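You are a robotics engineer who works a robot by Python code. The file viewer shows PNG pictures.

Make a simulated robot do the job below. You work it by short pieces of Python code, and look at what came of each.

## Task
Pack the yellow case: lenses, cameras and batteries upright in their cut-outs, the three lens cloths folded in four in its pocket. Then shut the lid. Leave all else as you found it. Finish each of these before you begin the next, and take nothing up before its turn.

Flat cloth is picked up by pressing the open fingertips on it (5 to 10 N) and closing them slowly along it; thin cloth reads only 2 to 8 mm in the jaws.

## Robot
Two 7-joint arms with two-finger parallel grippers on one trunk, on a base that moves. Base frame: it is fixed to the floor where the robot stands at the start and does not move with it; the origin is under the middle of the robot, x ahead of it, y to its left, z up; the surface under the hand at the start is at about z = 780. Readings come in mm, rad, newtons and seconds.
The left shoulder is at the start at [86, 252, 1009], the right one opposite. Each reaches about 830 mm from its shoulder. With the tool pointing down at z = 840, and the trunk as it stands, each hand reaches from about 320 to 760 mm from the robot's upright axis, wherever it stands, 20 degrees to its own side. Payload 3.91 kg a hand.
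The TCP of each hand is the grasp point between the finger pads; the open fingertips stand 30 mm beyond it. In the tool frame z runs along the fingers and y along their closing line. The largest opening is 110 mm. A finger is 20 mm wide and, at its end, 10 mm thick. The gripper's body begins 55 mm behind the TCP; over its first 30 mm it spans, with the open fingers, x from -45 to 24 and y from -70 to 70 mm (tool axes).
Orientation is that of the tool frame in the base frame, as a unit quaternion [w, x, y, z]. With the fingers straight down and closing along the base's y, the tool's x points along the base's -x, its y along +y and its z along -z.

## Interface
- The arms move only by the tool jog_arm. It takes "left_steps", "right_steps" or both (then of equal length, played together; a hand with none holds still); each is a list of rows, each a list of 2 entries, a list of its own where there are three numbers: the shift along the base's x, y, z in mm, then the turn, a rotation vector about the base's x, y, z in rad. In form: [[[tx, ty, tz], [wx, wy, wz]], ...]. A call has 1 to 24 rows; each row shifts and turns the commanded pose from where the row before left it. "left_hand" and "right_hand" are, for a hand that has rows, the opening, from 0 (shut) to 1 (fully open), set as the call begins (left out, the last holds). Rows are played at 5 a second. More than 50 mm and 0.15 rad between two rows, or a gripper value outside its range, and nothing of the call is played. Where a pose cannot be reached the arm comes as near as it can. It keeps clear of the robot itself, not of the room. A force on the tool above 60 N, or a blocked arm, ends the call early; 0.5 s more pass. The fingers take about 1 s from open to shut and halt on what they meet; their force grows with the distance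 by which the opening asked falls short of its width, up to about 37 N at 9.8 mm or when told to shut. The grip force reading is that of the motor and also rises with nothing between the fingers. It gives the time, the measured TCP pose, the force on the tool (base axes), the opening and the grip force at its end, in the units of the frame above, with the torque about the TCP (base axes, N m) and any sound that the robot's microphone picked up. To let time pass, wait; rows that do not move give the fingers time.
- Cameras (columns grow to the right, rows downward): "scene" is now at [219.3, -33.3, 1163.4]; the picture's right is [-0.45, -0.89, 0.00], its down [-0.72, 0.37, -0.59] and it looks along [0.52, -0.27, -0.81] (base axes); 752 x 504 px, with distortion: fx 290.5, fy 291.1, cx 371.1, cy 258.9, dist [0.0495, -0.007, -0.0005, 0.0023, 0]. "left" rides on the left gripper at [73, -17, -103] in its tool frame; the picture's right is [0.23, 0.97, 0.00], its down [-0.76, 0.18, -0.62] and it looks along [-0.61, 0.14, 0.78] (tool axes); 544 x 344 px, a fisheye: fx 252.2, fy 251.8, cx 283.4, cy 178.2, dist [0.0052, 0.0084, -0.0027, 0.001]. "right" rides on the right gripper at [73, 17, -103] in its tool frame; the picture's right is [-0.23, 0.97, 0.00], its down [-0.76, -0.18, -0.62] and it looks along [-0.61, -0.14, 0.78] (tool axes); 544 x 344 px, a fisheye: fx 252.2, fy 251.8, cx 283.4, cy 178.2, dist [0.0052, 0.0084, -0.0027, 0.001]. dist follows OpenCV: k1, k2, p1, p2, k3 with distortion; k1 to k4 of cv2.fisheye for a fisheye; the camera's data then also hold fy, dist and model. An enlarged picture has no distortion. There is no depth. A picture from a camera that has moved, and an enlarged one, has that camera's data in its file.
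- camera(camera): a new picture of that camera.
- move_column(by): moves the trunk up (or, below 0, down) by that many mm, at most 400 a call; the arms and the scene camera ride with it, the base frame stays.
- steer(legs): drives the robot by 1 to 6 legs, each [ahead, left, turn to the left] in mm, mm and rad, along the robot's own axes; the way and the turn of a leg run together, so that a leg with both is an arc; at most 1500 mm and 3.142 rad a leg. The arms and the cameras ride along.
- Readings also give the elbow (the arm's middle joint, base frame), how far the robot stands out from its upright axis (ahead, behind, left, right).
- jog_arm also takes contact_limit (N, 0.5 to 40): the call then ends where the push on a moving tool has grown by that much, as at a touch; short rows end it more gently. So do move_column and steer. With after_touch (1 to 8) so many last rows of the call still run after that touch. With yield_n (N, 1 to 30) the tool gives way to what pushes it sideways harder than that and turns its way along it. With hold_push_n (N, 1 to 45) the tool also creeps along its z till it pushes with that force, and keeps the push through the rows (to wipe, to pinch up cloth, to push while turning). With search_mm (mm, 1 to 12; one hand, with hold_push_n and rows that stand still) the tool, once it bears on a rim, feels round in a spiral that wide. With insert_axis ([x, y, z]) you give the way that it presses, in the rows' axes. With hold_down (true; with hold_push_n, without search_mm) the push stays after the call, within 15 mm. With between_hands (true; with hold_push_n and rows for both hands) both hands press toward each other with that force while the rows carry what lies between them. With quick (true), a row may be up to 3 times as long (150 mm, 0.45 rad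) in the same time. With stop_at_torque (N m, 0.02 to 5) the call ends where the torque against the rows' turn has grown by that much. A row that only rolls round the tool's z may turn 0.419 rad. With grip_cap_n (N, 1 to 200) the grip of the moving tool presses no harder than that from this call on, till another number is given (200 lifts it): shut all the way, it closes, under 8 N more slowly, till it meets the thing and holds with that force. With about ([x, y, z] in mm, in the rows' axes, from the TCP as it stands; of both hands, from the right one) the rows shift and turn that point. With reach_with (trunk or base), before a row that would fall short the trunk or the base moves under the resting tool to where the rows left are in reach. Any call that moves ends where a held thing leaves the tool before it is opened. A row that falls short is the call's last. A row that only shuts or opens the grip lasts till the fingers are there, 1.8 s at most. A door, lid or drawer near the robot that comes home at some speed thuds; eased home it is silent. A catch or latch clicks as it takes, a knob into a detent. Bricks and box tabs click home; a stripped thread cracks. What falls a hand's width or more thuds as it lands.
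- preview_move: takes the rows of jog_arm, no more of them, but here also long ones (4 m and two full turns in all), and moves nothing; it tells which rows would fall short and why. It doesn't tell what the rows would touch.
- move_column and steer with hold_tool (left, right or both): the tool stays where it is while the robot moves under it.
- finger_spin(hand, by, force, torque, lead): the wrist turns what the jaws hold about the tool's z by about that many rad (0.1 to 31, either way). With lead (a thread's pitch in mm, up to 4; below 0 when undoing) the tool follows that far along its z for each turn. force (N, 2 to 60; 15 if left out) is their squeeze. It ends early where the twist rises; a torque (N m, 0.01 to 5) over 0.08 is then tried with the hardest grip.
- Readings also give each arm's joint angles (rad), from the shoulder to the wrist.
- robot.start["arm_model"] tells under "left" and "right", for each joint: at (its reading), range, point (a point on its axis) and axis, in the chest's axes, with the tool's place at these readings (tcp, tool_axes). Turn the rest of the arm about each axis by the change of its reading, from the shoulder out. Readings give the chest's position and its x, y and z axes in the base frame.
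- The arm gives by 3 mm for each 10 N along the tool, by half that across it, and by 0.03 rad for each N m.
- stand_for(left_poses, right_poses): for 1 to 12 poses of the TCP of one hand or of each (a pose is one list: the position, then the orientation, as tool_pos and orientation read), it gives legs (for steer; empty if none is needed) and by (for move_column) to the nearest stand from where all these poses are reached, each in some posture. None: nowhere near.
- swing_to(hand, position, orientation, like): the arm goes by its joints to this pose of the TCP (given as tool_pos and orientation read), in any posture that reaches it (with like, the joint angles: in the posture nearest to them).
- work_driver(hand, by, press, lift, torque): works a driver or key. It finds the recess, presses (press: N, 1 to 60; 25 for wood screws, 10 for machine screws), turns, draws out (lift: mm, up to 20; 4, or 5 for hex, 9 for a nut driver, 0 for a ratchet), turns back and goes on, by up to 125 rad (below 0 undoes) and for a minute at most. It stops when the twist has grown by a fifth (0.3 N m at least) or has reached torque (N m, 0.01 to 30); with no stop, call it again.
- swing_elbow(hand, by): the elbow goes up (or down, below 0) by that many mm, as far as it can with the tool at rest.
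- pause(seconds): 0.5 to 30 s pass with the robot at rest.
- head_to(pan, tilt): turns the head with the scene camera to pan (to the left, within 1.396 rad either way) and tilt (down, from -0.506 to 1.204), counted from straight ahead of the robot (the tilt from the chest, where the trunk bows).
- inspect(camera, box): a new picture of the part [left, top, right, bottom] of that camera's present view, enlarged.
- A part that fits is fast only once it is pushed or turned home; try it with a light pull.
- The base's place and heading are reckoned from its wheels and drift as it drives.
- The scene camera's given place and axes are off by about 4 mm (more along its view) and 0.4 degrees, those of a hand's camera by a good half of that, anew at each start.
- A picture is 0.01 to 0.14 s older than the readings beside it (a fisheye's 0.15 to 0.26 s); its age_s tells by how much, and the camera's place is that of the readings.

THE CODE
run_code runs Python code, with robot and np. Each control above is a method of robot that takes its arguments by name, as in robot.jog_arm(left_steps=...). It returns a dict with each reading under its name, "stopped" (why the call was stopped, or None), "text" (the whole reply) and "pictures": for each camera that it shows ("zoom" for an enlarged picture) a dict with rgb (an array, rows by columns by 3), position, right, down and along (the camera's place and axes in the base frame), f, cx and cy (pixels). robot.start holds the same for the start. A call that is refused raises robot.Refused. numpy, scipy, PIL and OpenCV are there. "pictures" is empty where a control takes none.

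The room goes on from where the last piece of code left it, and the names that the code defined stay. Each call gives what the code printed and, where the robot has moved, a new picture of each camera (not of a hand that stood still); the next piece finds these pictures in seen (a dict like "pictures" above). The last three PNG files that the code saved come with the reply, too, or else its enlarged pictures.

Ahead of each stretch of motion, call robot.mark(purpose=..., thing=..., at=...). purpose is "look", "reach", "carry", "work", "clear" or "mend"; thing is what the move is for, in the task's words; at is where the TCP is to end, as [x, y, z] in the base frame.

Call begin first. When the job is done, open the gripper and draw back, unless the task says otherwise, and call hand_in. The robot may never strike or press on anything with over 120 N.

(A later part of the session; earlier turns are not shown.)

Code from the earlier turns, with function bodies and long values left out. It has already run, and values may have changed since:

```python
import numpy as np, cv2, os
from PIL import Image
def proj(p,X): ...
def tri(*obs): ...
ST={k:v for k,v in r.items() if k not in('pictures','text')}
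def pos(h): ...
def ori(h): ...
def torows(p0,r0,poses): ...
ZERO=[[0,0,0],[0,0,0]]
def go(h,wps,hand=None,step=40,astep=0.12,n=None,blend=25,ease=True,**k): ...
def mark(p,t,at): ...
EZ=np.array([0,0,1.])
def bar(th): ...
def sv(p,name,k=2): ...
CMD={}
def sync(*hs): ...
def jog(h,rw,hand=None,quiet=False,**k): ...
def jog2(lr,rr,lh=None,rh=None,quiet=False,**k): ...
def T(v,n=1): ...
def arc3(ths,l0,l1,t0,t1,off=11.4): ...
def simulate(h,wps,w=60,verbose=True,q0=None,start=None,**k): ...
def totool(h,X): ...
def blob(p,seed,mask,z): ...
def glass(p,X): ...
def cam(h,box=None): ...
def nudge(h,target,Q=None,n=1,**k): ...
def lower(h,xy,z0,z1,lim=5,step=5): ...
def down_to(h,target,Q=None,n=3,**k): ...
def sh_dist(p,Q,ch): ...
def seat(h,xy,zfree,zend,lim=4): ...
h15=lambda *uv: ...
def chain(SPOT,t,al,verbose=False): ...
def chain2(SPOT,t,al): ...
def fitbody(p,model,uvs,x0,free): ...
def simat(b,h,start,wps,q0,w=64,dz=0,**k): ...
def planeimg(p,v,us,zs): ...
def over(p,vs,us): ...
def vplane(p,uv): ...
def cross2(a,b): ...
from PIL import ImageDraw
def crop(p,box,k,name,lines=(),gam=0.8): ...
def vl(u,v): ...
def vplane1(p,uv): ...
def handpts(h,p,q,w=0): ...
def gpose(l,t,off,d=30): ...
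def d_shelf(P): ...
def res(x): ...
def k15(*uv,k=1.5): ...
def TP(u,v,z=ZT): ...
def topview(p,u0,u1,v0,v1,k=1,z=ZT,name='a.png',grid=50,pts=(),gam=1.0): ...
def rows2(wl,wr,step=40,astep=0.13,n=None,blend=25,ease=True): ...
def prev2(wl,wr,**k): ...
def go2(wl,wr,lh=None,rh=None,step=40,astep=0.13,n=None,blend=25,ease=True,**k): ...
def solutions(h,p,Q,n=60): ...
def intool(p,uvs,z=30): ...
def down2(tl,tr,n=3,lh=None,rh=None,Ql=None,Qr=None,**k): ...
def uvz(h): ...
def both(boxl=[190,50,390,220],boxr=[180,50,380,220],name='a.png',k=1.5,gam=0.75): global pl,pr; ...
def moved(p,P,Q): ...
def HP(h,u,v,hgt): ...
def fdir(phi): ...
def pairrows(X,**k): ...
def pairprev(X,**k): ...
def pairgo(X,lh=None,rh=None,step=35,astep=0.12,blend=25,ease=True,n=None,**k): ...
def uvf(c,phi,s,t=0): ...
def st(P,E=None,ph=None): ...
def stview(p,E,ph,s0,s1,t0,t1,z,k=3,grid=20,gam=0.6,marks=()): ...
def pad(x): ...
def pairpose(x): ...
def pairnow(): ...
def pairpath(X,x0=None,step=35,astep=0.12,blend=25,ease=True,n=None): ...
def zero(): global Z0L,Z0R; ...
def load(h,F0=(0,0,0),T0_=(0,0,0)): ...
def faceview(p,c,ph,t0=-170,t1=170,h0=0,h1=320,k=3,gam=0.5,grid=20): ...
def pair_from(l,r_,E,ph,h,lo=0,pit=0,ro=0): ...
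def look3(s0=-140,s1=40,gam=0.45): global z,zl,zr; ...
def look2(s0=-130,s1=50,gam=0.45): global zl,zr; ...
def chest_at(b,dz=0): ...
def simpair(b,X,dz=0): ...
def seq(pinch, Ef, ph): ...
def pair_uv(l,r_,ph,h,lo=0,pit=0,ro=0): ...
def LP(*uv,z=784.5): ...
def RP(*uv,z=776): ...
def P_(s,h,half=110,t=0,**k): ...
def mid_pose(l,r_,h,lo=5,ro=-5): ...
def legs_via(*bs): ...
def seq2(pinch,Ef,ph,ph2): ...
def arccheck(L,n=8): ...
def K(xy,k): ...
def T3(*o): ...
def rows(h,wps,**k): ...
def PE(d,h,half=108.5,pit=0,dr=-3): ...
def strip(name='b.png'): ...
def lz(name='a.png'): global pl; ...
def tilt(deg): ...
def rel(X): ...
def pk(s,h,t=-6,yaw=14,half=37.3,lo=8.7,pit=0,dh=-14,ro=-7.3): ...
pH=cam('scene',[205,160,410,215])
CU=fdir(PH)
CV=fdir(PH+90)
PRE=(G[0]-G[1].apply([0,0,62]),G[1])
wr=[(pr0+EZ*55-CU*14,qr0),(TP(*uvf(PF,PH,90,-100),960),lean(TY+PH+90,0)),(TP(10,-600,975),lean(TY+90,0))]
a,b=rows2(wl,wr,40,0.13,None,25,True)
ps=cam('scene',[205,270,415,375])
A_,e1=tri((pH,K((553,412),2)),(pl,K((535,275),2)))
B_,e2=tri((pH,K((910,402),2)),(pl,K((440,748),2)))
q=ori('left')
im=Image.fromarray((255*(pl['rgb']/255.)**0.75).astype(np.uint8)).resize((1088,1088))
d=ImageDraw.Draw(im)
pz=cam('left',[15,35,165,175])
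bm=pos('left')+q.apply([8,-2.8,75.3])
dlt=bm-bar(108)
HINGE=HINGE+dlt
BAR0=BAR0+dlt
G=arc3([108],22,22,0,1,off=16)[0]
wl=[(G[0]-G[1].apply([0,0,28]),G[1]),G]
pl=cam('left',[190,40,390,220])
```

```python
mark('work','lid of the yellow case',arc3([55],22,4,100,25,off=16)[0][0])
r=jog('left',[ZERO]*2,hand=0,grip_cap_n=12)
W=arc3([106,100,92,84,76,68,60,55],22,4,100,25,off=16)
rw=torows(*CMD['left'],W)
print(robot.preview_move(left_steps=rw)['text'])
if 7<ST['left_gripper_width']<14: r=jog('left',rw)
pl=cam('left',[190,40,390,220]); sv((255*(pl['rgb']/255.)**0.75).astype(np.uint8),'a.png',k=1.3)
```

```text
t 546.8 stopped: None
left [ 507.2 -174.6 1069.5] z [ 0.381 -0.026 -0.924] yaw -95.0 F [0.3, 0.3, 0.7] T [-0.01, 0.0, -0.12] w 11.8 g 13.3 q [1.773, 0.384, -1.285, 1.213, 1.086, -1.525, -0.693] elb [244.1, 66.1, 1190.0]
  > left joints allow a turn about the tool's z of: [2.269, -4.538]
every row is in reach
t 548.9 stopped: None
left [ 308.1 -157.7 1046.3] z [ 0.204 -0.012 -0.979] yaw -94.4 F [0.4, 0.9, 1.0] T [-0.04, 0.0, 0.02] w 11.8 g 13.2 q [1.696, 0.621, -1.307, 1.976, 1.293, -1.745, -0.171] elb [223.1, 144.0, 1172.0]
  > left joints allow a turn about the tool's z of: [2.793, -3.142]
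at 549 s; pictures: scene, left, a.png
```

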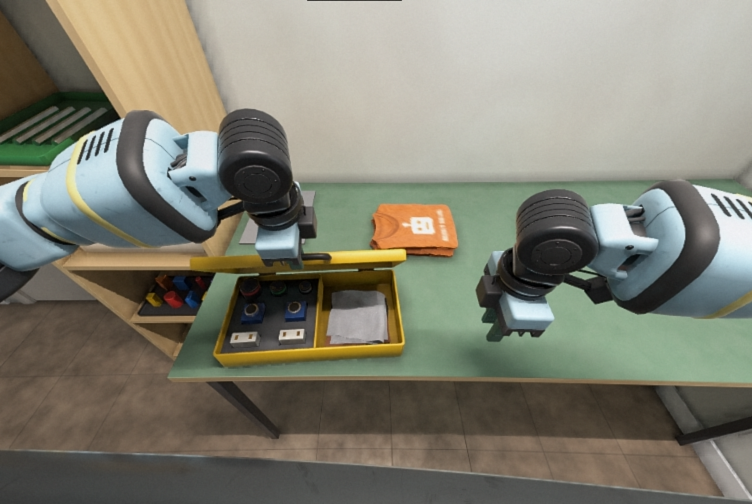

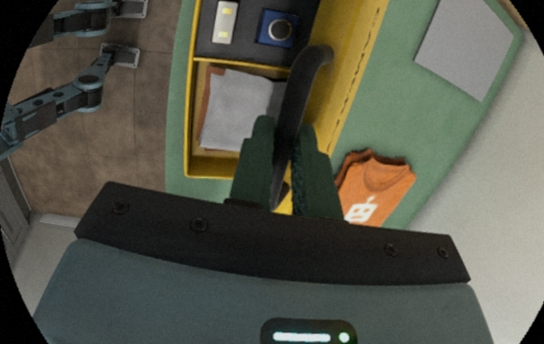

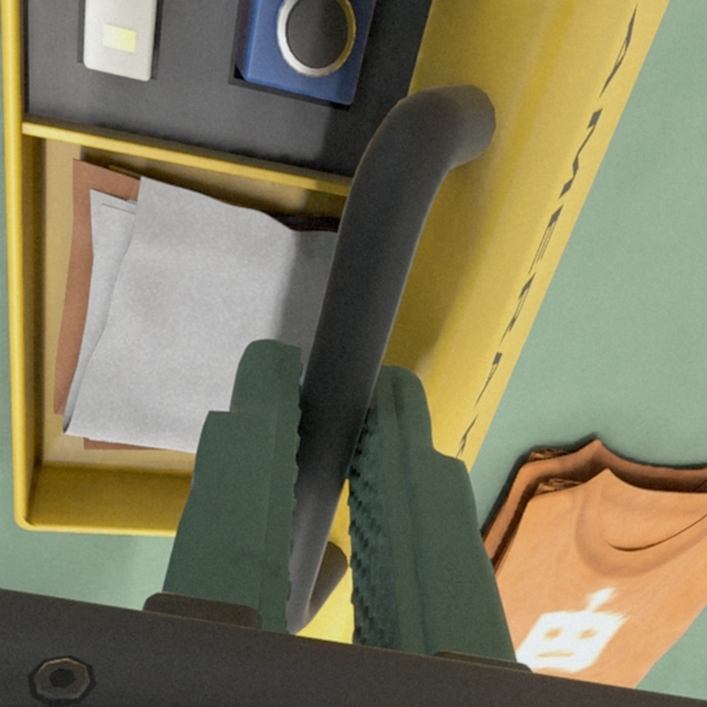

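```python
W=arc3([51,44,36,28,20,13,9,7],22,4,100,25,off=16)
mark('work','lid of the yellow case',W[-1][0])
rw=torows(*CMD['left'],W)
print(robot.preview_move(left_steps=rw)['text'])
r=jog('left',rw)
ps=cam('scene',[205,270,415,385]); sv(ps,'b.png',k=1.6)
pl=cam('left',[150,20,420,220]); sv((255*(pl['rgb']/255.)**0.75).astype(np.uint8),'a.png',k=1.5)
```

```text
every row is in reach
t 551.2 stopped: None
left [ 210.2 -149.9  891.1] z [ 0.075 -0.007 -0.997] yaw -94.3 F [0.3, 0.3, -0.9] T [-0.13, 0.07, 0.16] w 11.8 g 14.3 q [1.407, 0.66, -1.497, 2.14, 1.07, -1.587, 0.005] elb [194.0, 158.9, 1088.1]
  > left joints allow a turn about the tool's z of: [3.142, -3.316]
at 551 s; pictures: scene, left, b.png, a.png
```

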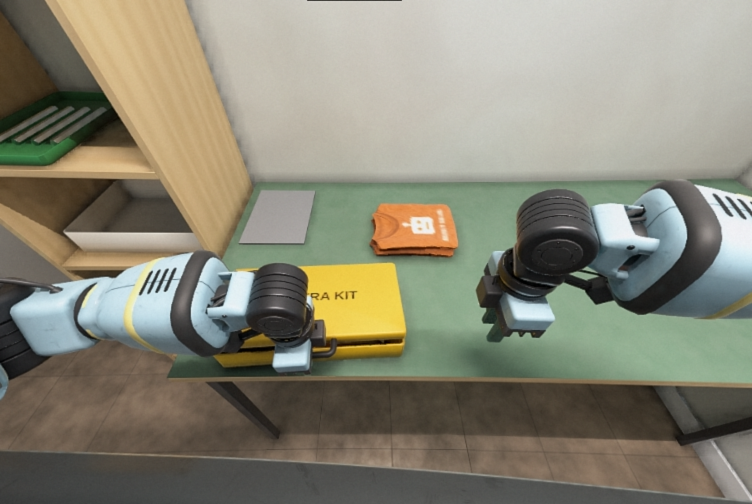

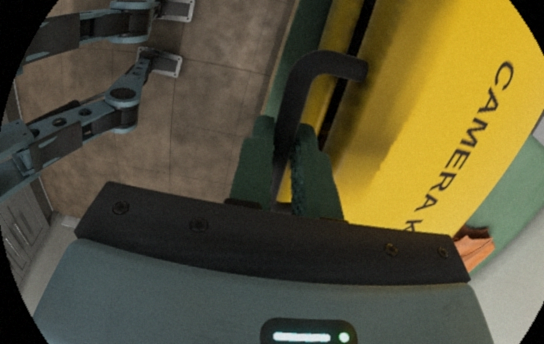

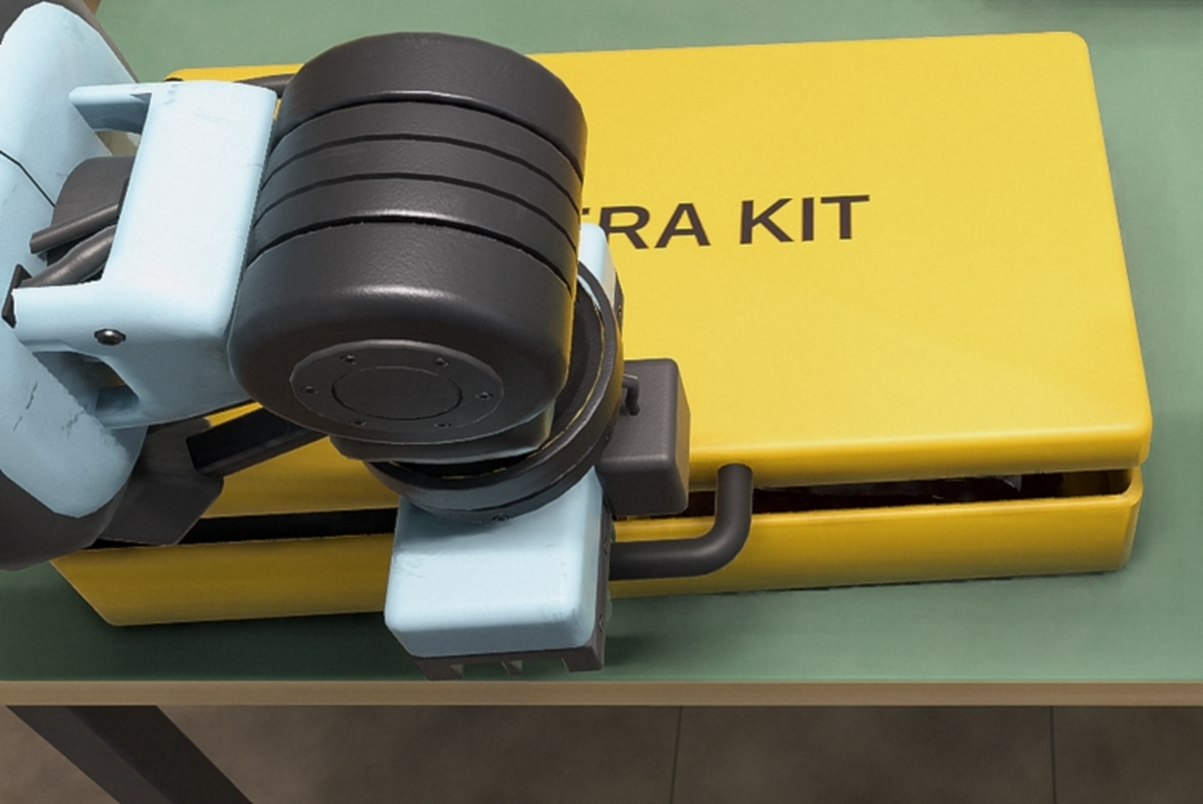

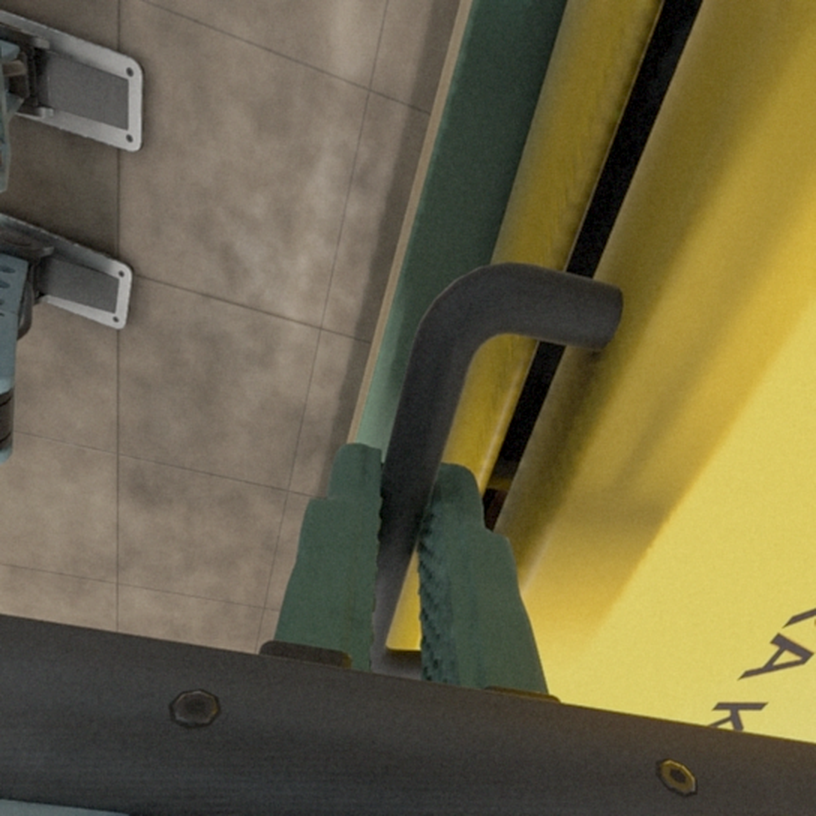

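```python
W=arc3([5,3,1.5,0,-1.5,-3],22,4,100,25,off=16)
mark('work','lid of the yellow case',W[-2][0])
rw=torows(*CMD['left'],W)
r=jog('left',rw,hand=0,grip_cap_n=25,contact_limit=12)
print(r['text'])
ps=cam('scene',[320,320,415,370]); sv(ps,'b.png',k=1.6)
pl=cam('left',[150,20,420,220]); sv((255*(pl['rgb']/255.)**0.75).astype(np.uint8),'a.png',k=1.5)
```

```text
t 553.0 stopped: stopped in row 5 (left hand): the force on the tool changed by as much as was asked; the commanded pose now lies on the row's line, as far along as the tool got
left [ 208.4 -149.8  868.2] z [ 0.071  0.003 -0.997] yaw -94.6 F [0.6, 1.1, -8.7] T [-0.08, 0.13, 0.17] w 11.8 g 22.8 q [1.37, 0.649, -1.524, 2.108, 1.021, -1.56, -0.007] elb [189.9, 157.0, 1077.1]
  > left joints allow a turn about the tool's z of: [3.316, -3.316]
  > heard: click
  > stopped in row 5 (left hand): the force on the tool changed by as much as was asked; the commanded pose now lies on the row's line, as far along as the tool got
time_s: 553.0
left_tool_pos: [208.4, -149.8, 868.2]
left_orientation: [0.023, 0.734, 0.678, 0.027]
left_wrist_force: [0.6, 1.1, -8.7]
left_ft_torque: [-0.08, 0.13, 0.17]
left_gripper_width: 11.8
left_grasp_force: 22.8
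left_joint angles: [1.37, 0.649, -1.524, 2.108, 1.021, -1.56, -0.007]
left_elbow: [189.9, 157.0, 1077.1]
right_tool_pos: [182.6, -461.2, 976.2]
right_orientation: [0.001, -0.642, 0.767, 0.0]
right_wrist_force: [-0.1, -0.1, -0.2]
right_ft_torque: [0.02, -0.01, 0.01]
right_gripper_width: 22.0
right_grasp_force: 0.1
right_joint angles: [1.738, 0.798, -1.564, 2.114, 1.443, -1.541, -0.267]
right_elbow: [24.0, -726.0, 1179.0]
left joints allow a turn about the tool's z of: [3.316, -3.316]
trunk travel left (down, up): [-469.0, 46.0]
robot x, y, heading: [-170.2, -209.4, -0.183]
stands out: [450.0, 280.0, 490.0, 530.0]
chest position: [-152.9, -214.0, 1219.4]
chest axes: [[0.9368, -0.1792, -0.3004], [0.1878, 0.9822, -0.0002], [0.2951, -0.0563, 0.9538]]
head pan, tilt: [0.049, 0.852]
heard: click
stopped in row 5 (left hand): the force on the tool changed by as much as was asked; the commanded pose now lies on the row's line, as far along as the tool got
at 553 s; pictures: scene, left, b.png, a.png
```

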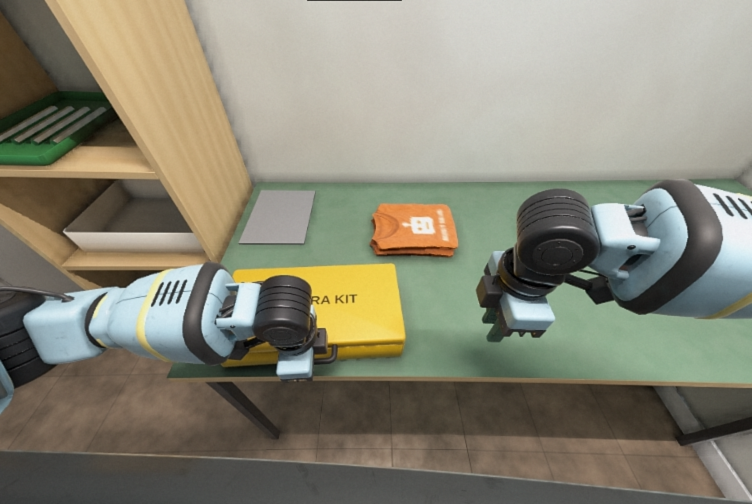

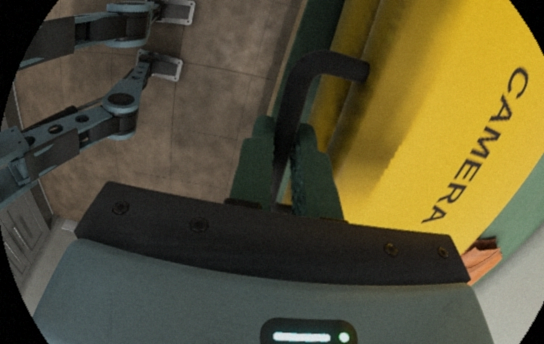

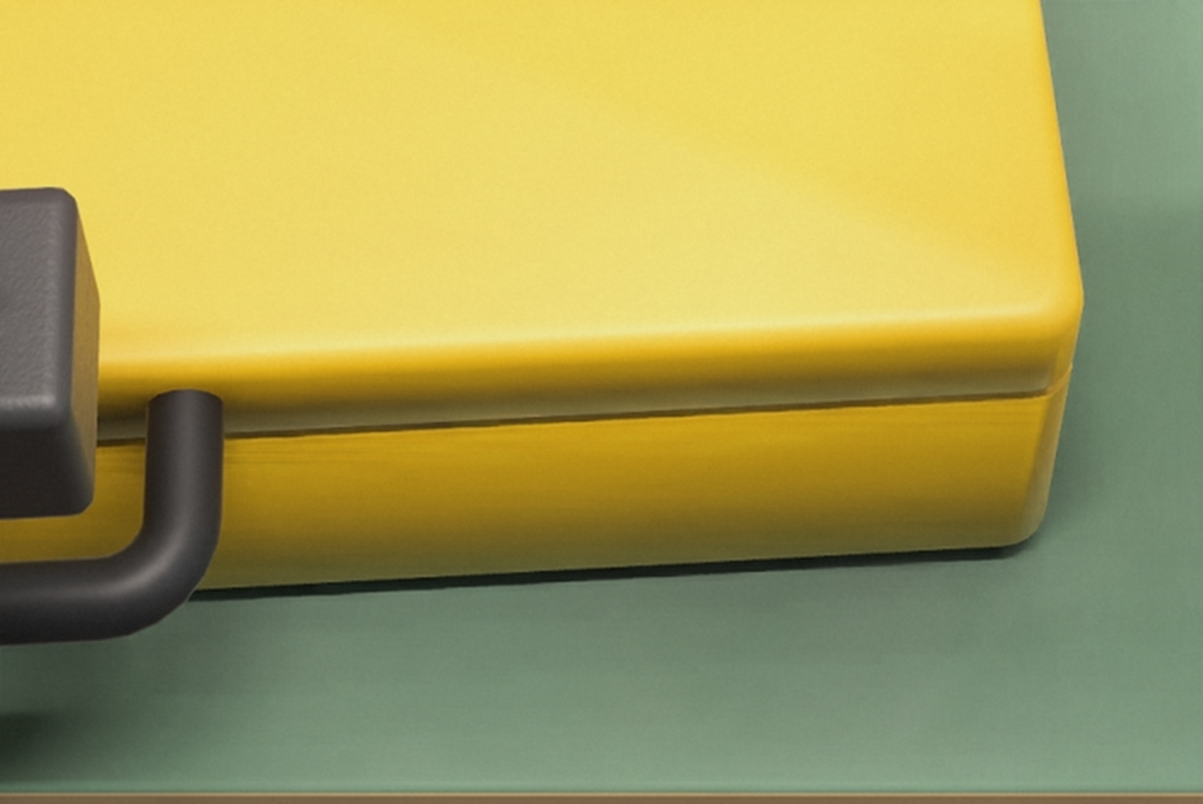

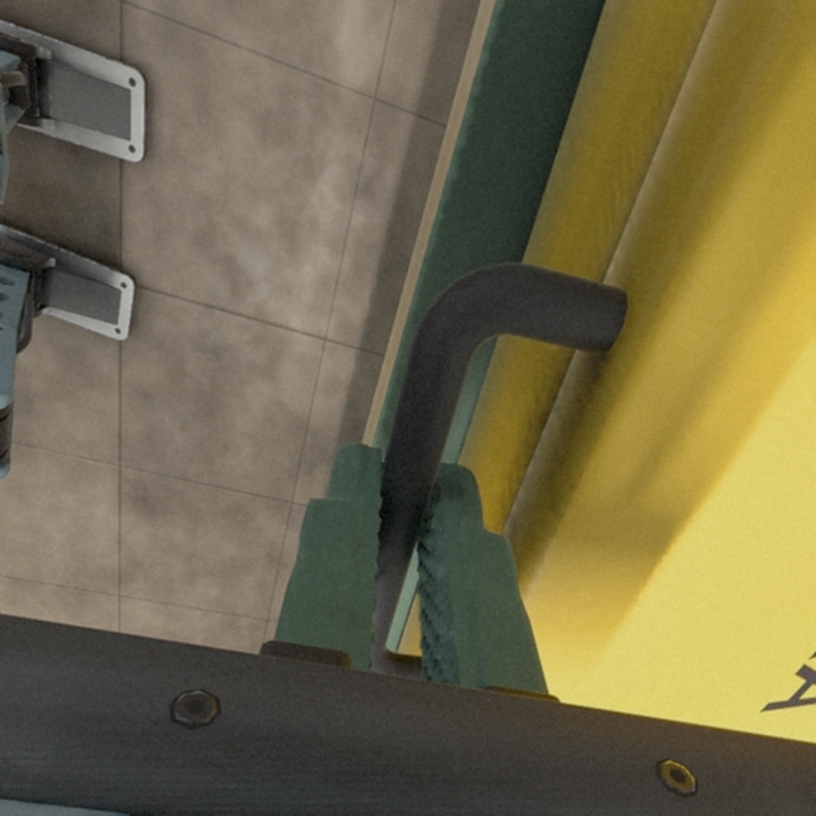

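```python
mark('work','lid of the yellow case',pos('left')-EZ*5)
r=jog('left',T(-EZ*4,4))
ps=cam('scene',[320,320,415,370]); sv(ps,'b.png',k=1.2)
```

```text
t 554.1 stopped: None
left [ 207.5 -149.7  866. ] z [ 0.078  0.001 -0.997] yaw -94.6 F [-2.2, 1.6, -7.0] T [-0.1, 0.0, 0.21] w 11.8 g 22.4 q [1.365, 0.651, -1.527, 2.108, 1.009, -1.555, -0.003] elb [188.8, 158.0, 1076.1]
  > left joints allow a turn about the tool's z of: [3.316, -3.316]
at 554 s; pictures: scene, b.png
```

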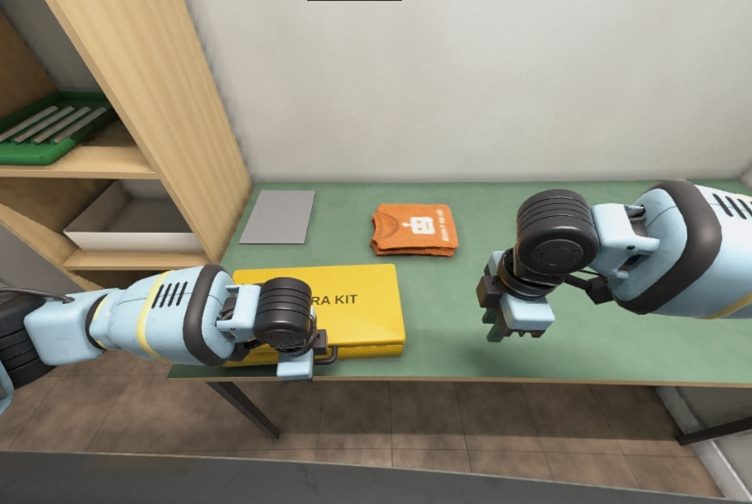

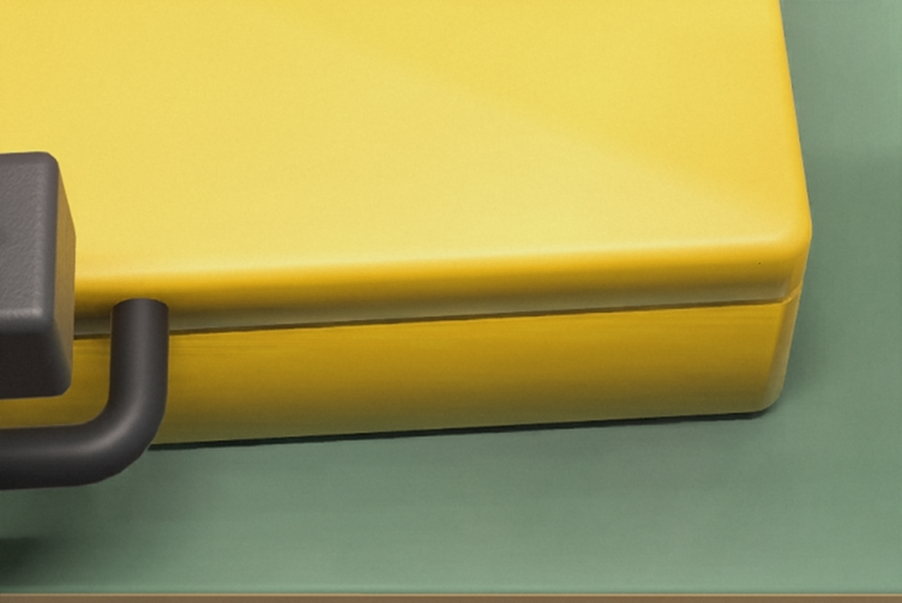

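```python
mark('work','lid of the yellow case',pos('left')-EZ*6)
r=jog('left',T(-EZ*10+CU*0.8,10),contact_limit=6)
ps=cam('scene',[320,320,415,370]); sv(ps,'b.png',k=1.2)
```

```text
t 555.9 stopped: stopped in row 6 (left hand): the force on the tool changed by as much as was asked; the commanded pose now lies on the row's line, as far along as the tool got
left [ 207.3 -149.8  864.8] z [ 0.075  0.001 -0.997] yaw -94.6 F [-4.0, 3.0, -1.1] T [-0.13, 0.06, 0.22] w 11.8 g 22.5 q [1.361, 0.651, -1.527, 2.107, 1.007, -1.553, -0.007] elb [188.8, 158.0, 1076.1]
  > left joints allow a turn about the tool's z of: [3.316, -3.316]
  > stopped in row 6 (left hand): the force on the tool changed by as much as was asked; the commanded pose now lies on the row's line, as far along as the tool got
at 556 s; pictures: scene, b.png
```

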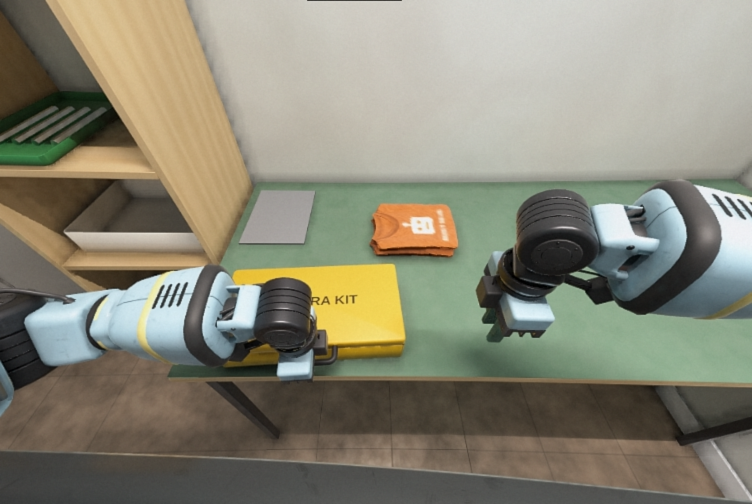

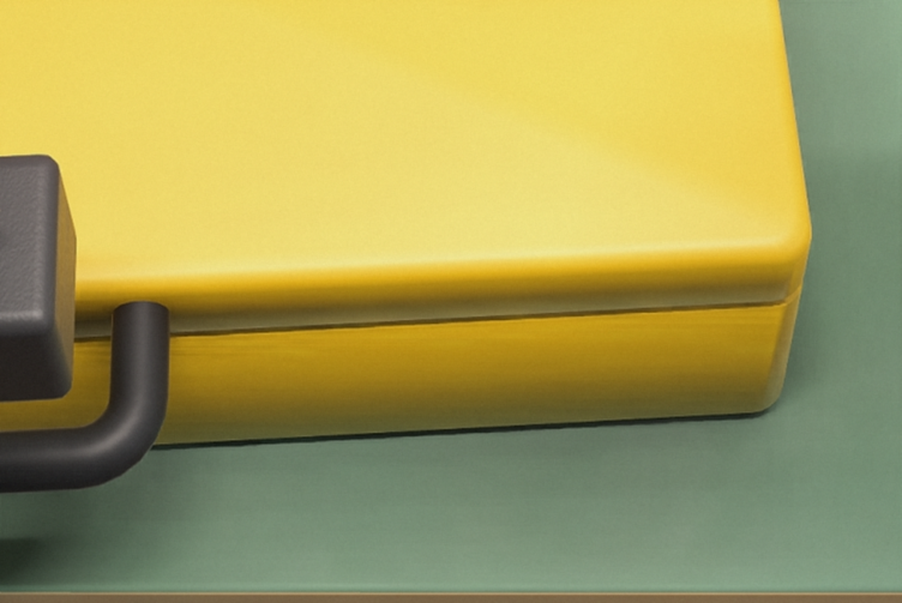

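```python
mark('clear','lid of the yellow case',TP(-40,-190,1010))
r=jog('left',[ZERO],hand=20/110,grip_cap_n=200)
sync('left'); p0,q0=CMD['left']
wl=[(p0-q0.apply([0,0,55]),q0),(TP(-30,-170,1000),q0)]
simulate('left',wl,w=20)
rw=rows('left',wl,step=35); print(len(rw),robot.preview_move(left_steps=rw)['text'])
if abs(ST['left_wrist_force'][0])<2.5:
    r=jog('left',rw[:3],quiet=True)
    r=jog2(rw[3:],[ZERO]*len(rw[3:]),lh=1,rh=1)
ps=cam('scene',[195,250,425,385]); sv(ps,'b.png',k=2)
```

```text
t 557.9 stopped: None
left [ 207.3 -149.6  863.5] z [ 0.075  0.001 -0.997] yaw -94.6 F [0.0, 0.3, 0.3] T [-0.04, 0.02, 0.0] w 19.8 g 0.0 q [1.358, 0.651, -1.527, 2.105, 1.005, -1.552, -0.007] elb [187.7, 157.8, 1075.1]
  > left joints allow a turn about the tool's z of: [3.316, -3.316]
ok True arm-lid 234 arm-shelf 318 hand-lid 194 hand-shelf 321 end elbow [ 140.  269. 1163.] end clear [286. 321.] [ 1.56  1.07 -1.3   2.36  1.38 -1.66 -0.21]
7 every row is in reach
t 560.3 stopped: None
left [ 220.7  -30.8 1000.7] z [ 0.078 -0.004 -0.997] yaw -94.5 F [0.2, 0.6, 0.5] T [-0.08, 0.03, -0.01] w 110.0 g 0.1 q [1.532, 1.07, -1.274, 2.36, 1.375, -1.667, -0.211] elb [138.9, 270.1, 1159.8]
right [ 182.8 -461.7  975.3] z [-0.001  0.002 -1.   ] yaw 79.9 F [0.0, -0.1, -0.3] T [0.03, 0.01, 0.01] w 109.8 g 0.1 q [1.735, 0.799, -1.564, 2.11, 1.442, -1.539, -0.271] elb [23.8, -726.0, 1178.1]
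  > left joints allow a turn about the tool's z of: [2.793, -3.142]
  > right joints allow a turn about the tool's z of: [3.316, -2.618]
at 560 s; pictures: scene, right, left, b.png
```

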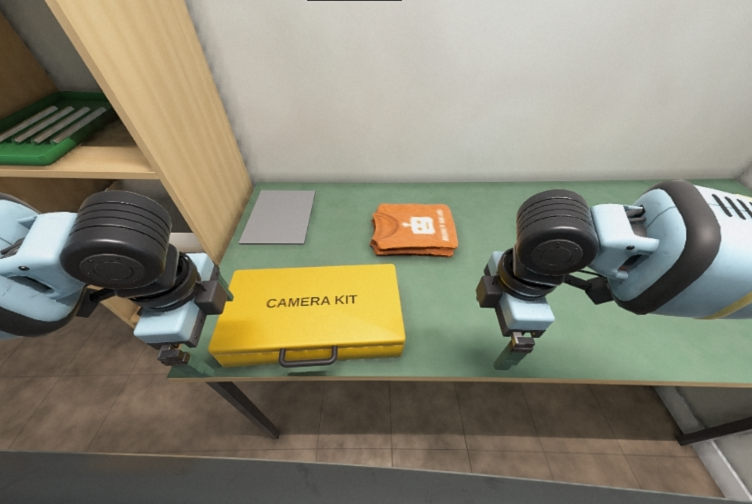

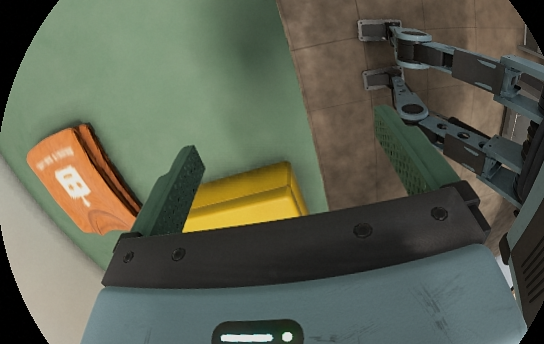

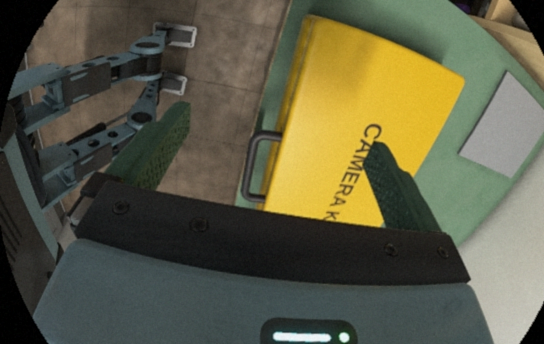

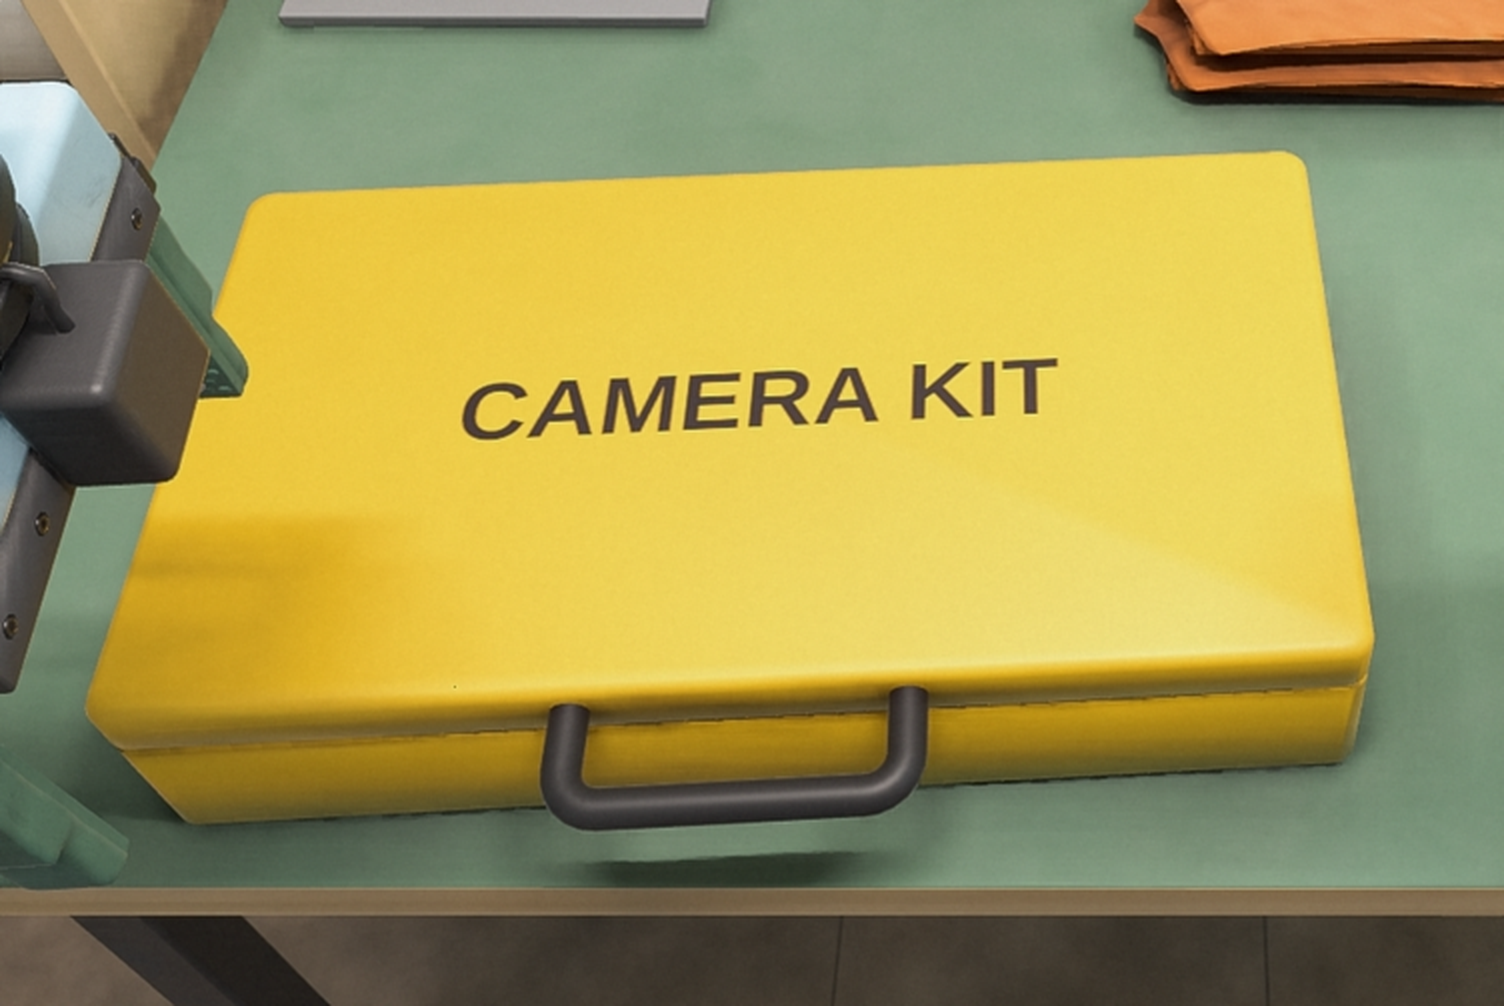

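```python
from PIL import Image
r = robot.camera(camera="scene")
p = r["pictures"]["scene"]
Image.fromarray(np.asarray(p["rgb"]).astype(np.uint8)).resize((1504,1008), Image.LANCZOS).save("final_scene.png")
print(r["text"][:1500])
```

```text
taken
at 560 s; pictures: final_scene.png
```

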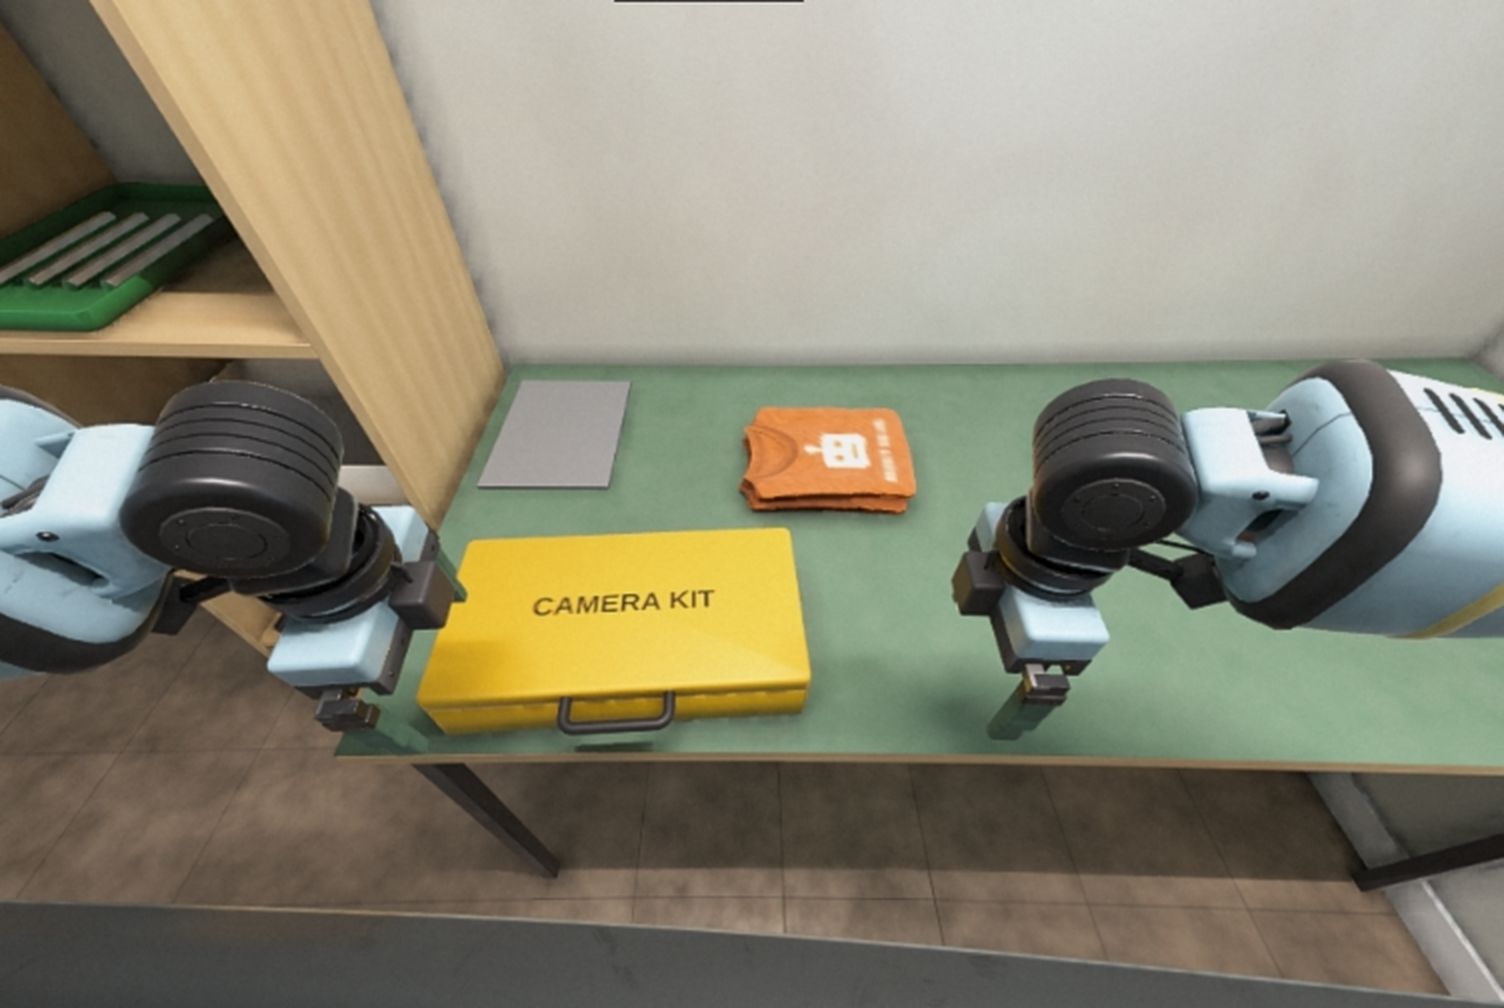

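Request:
hand_in()

```text
Handed in.
```

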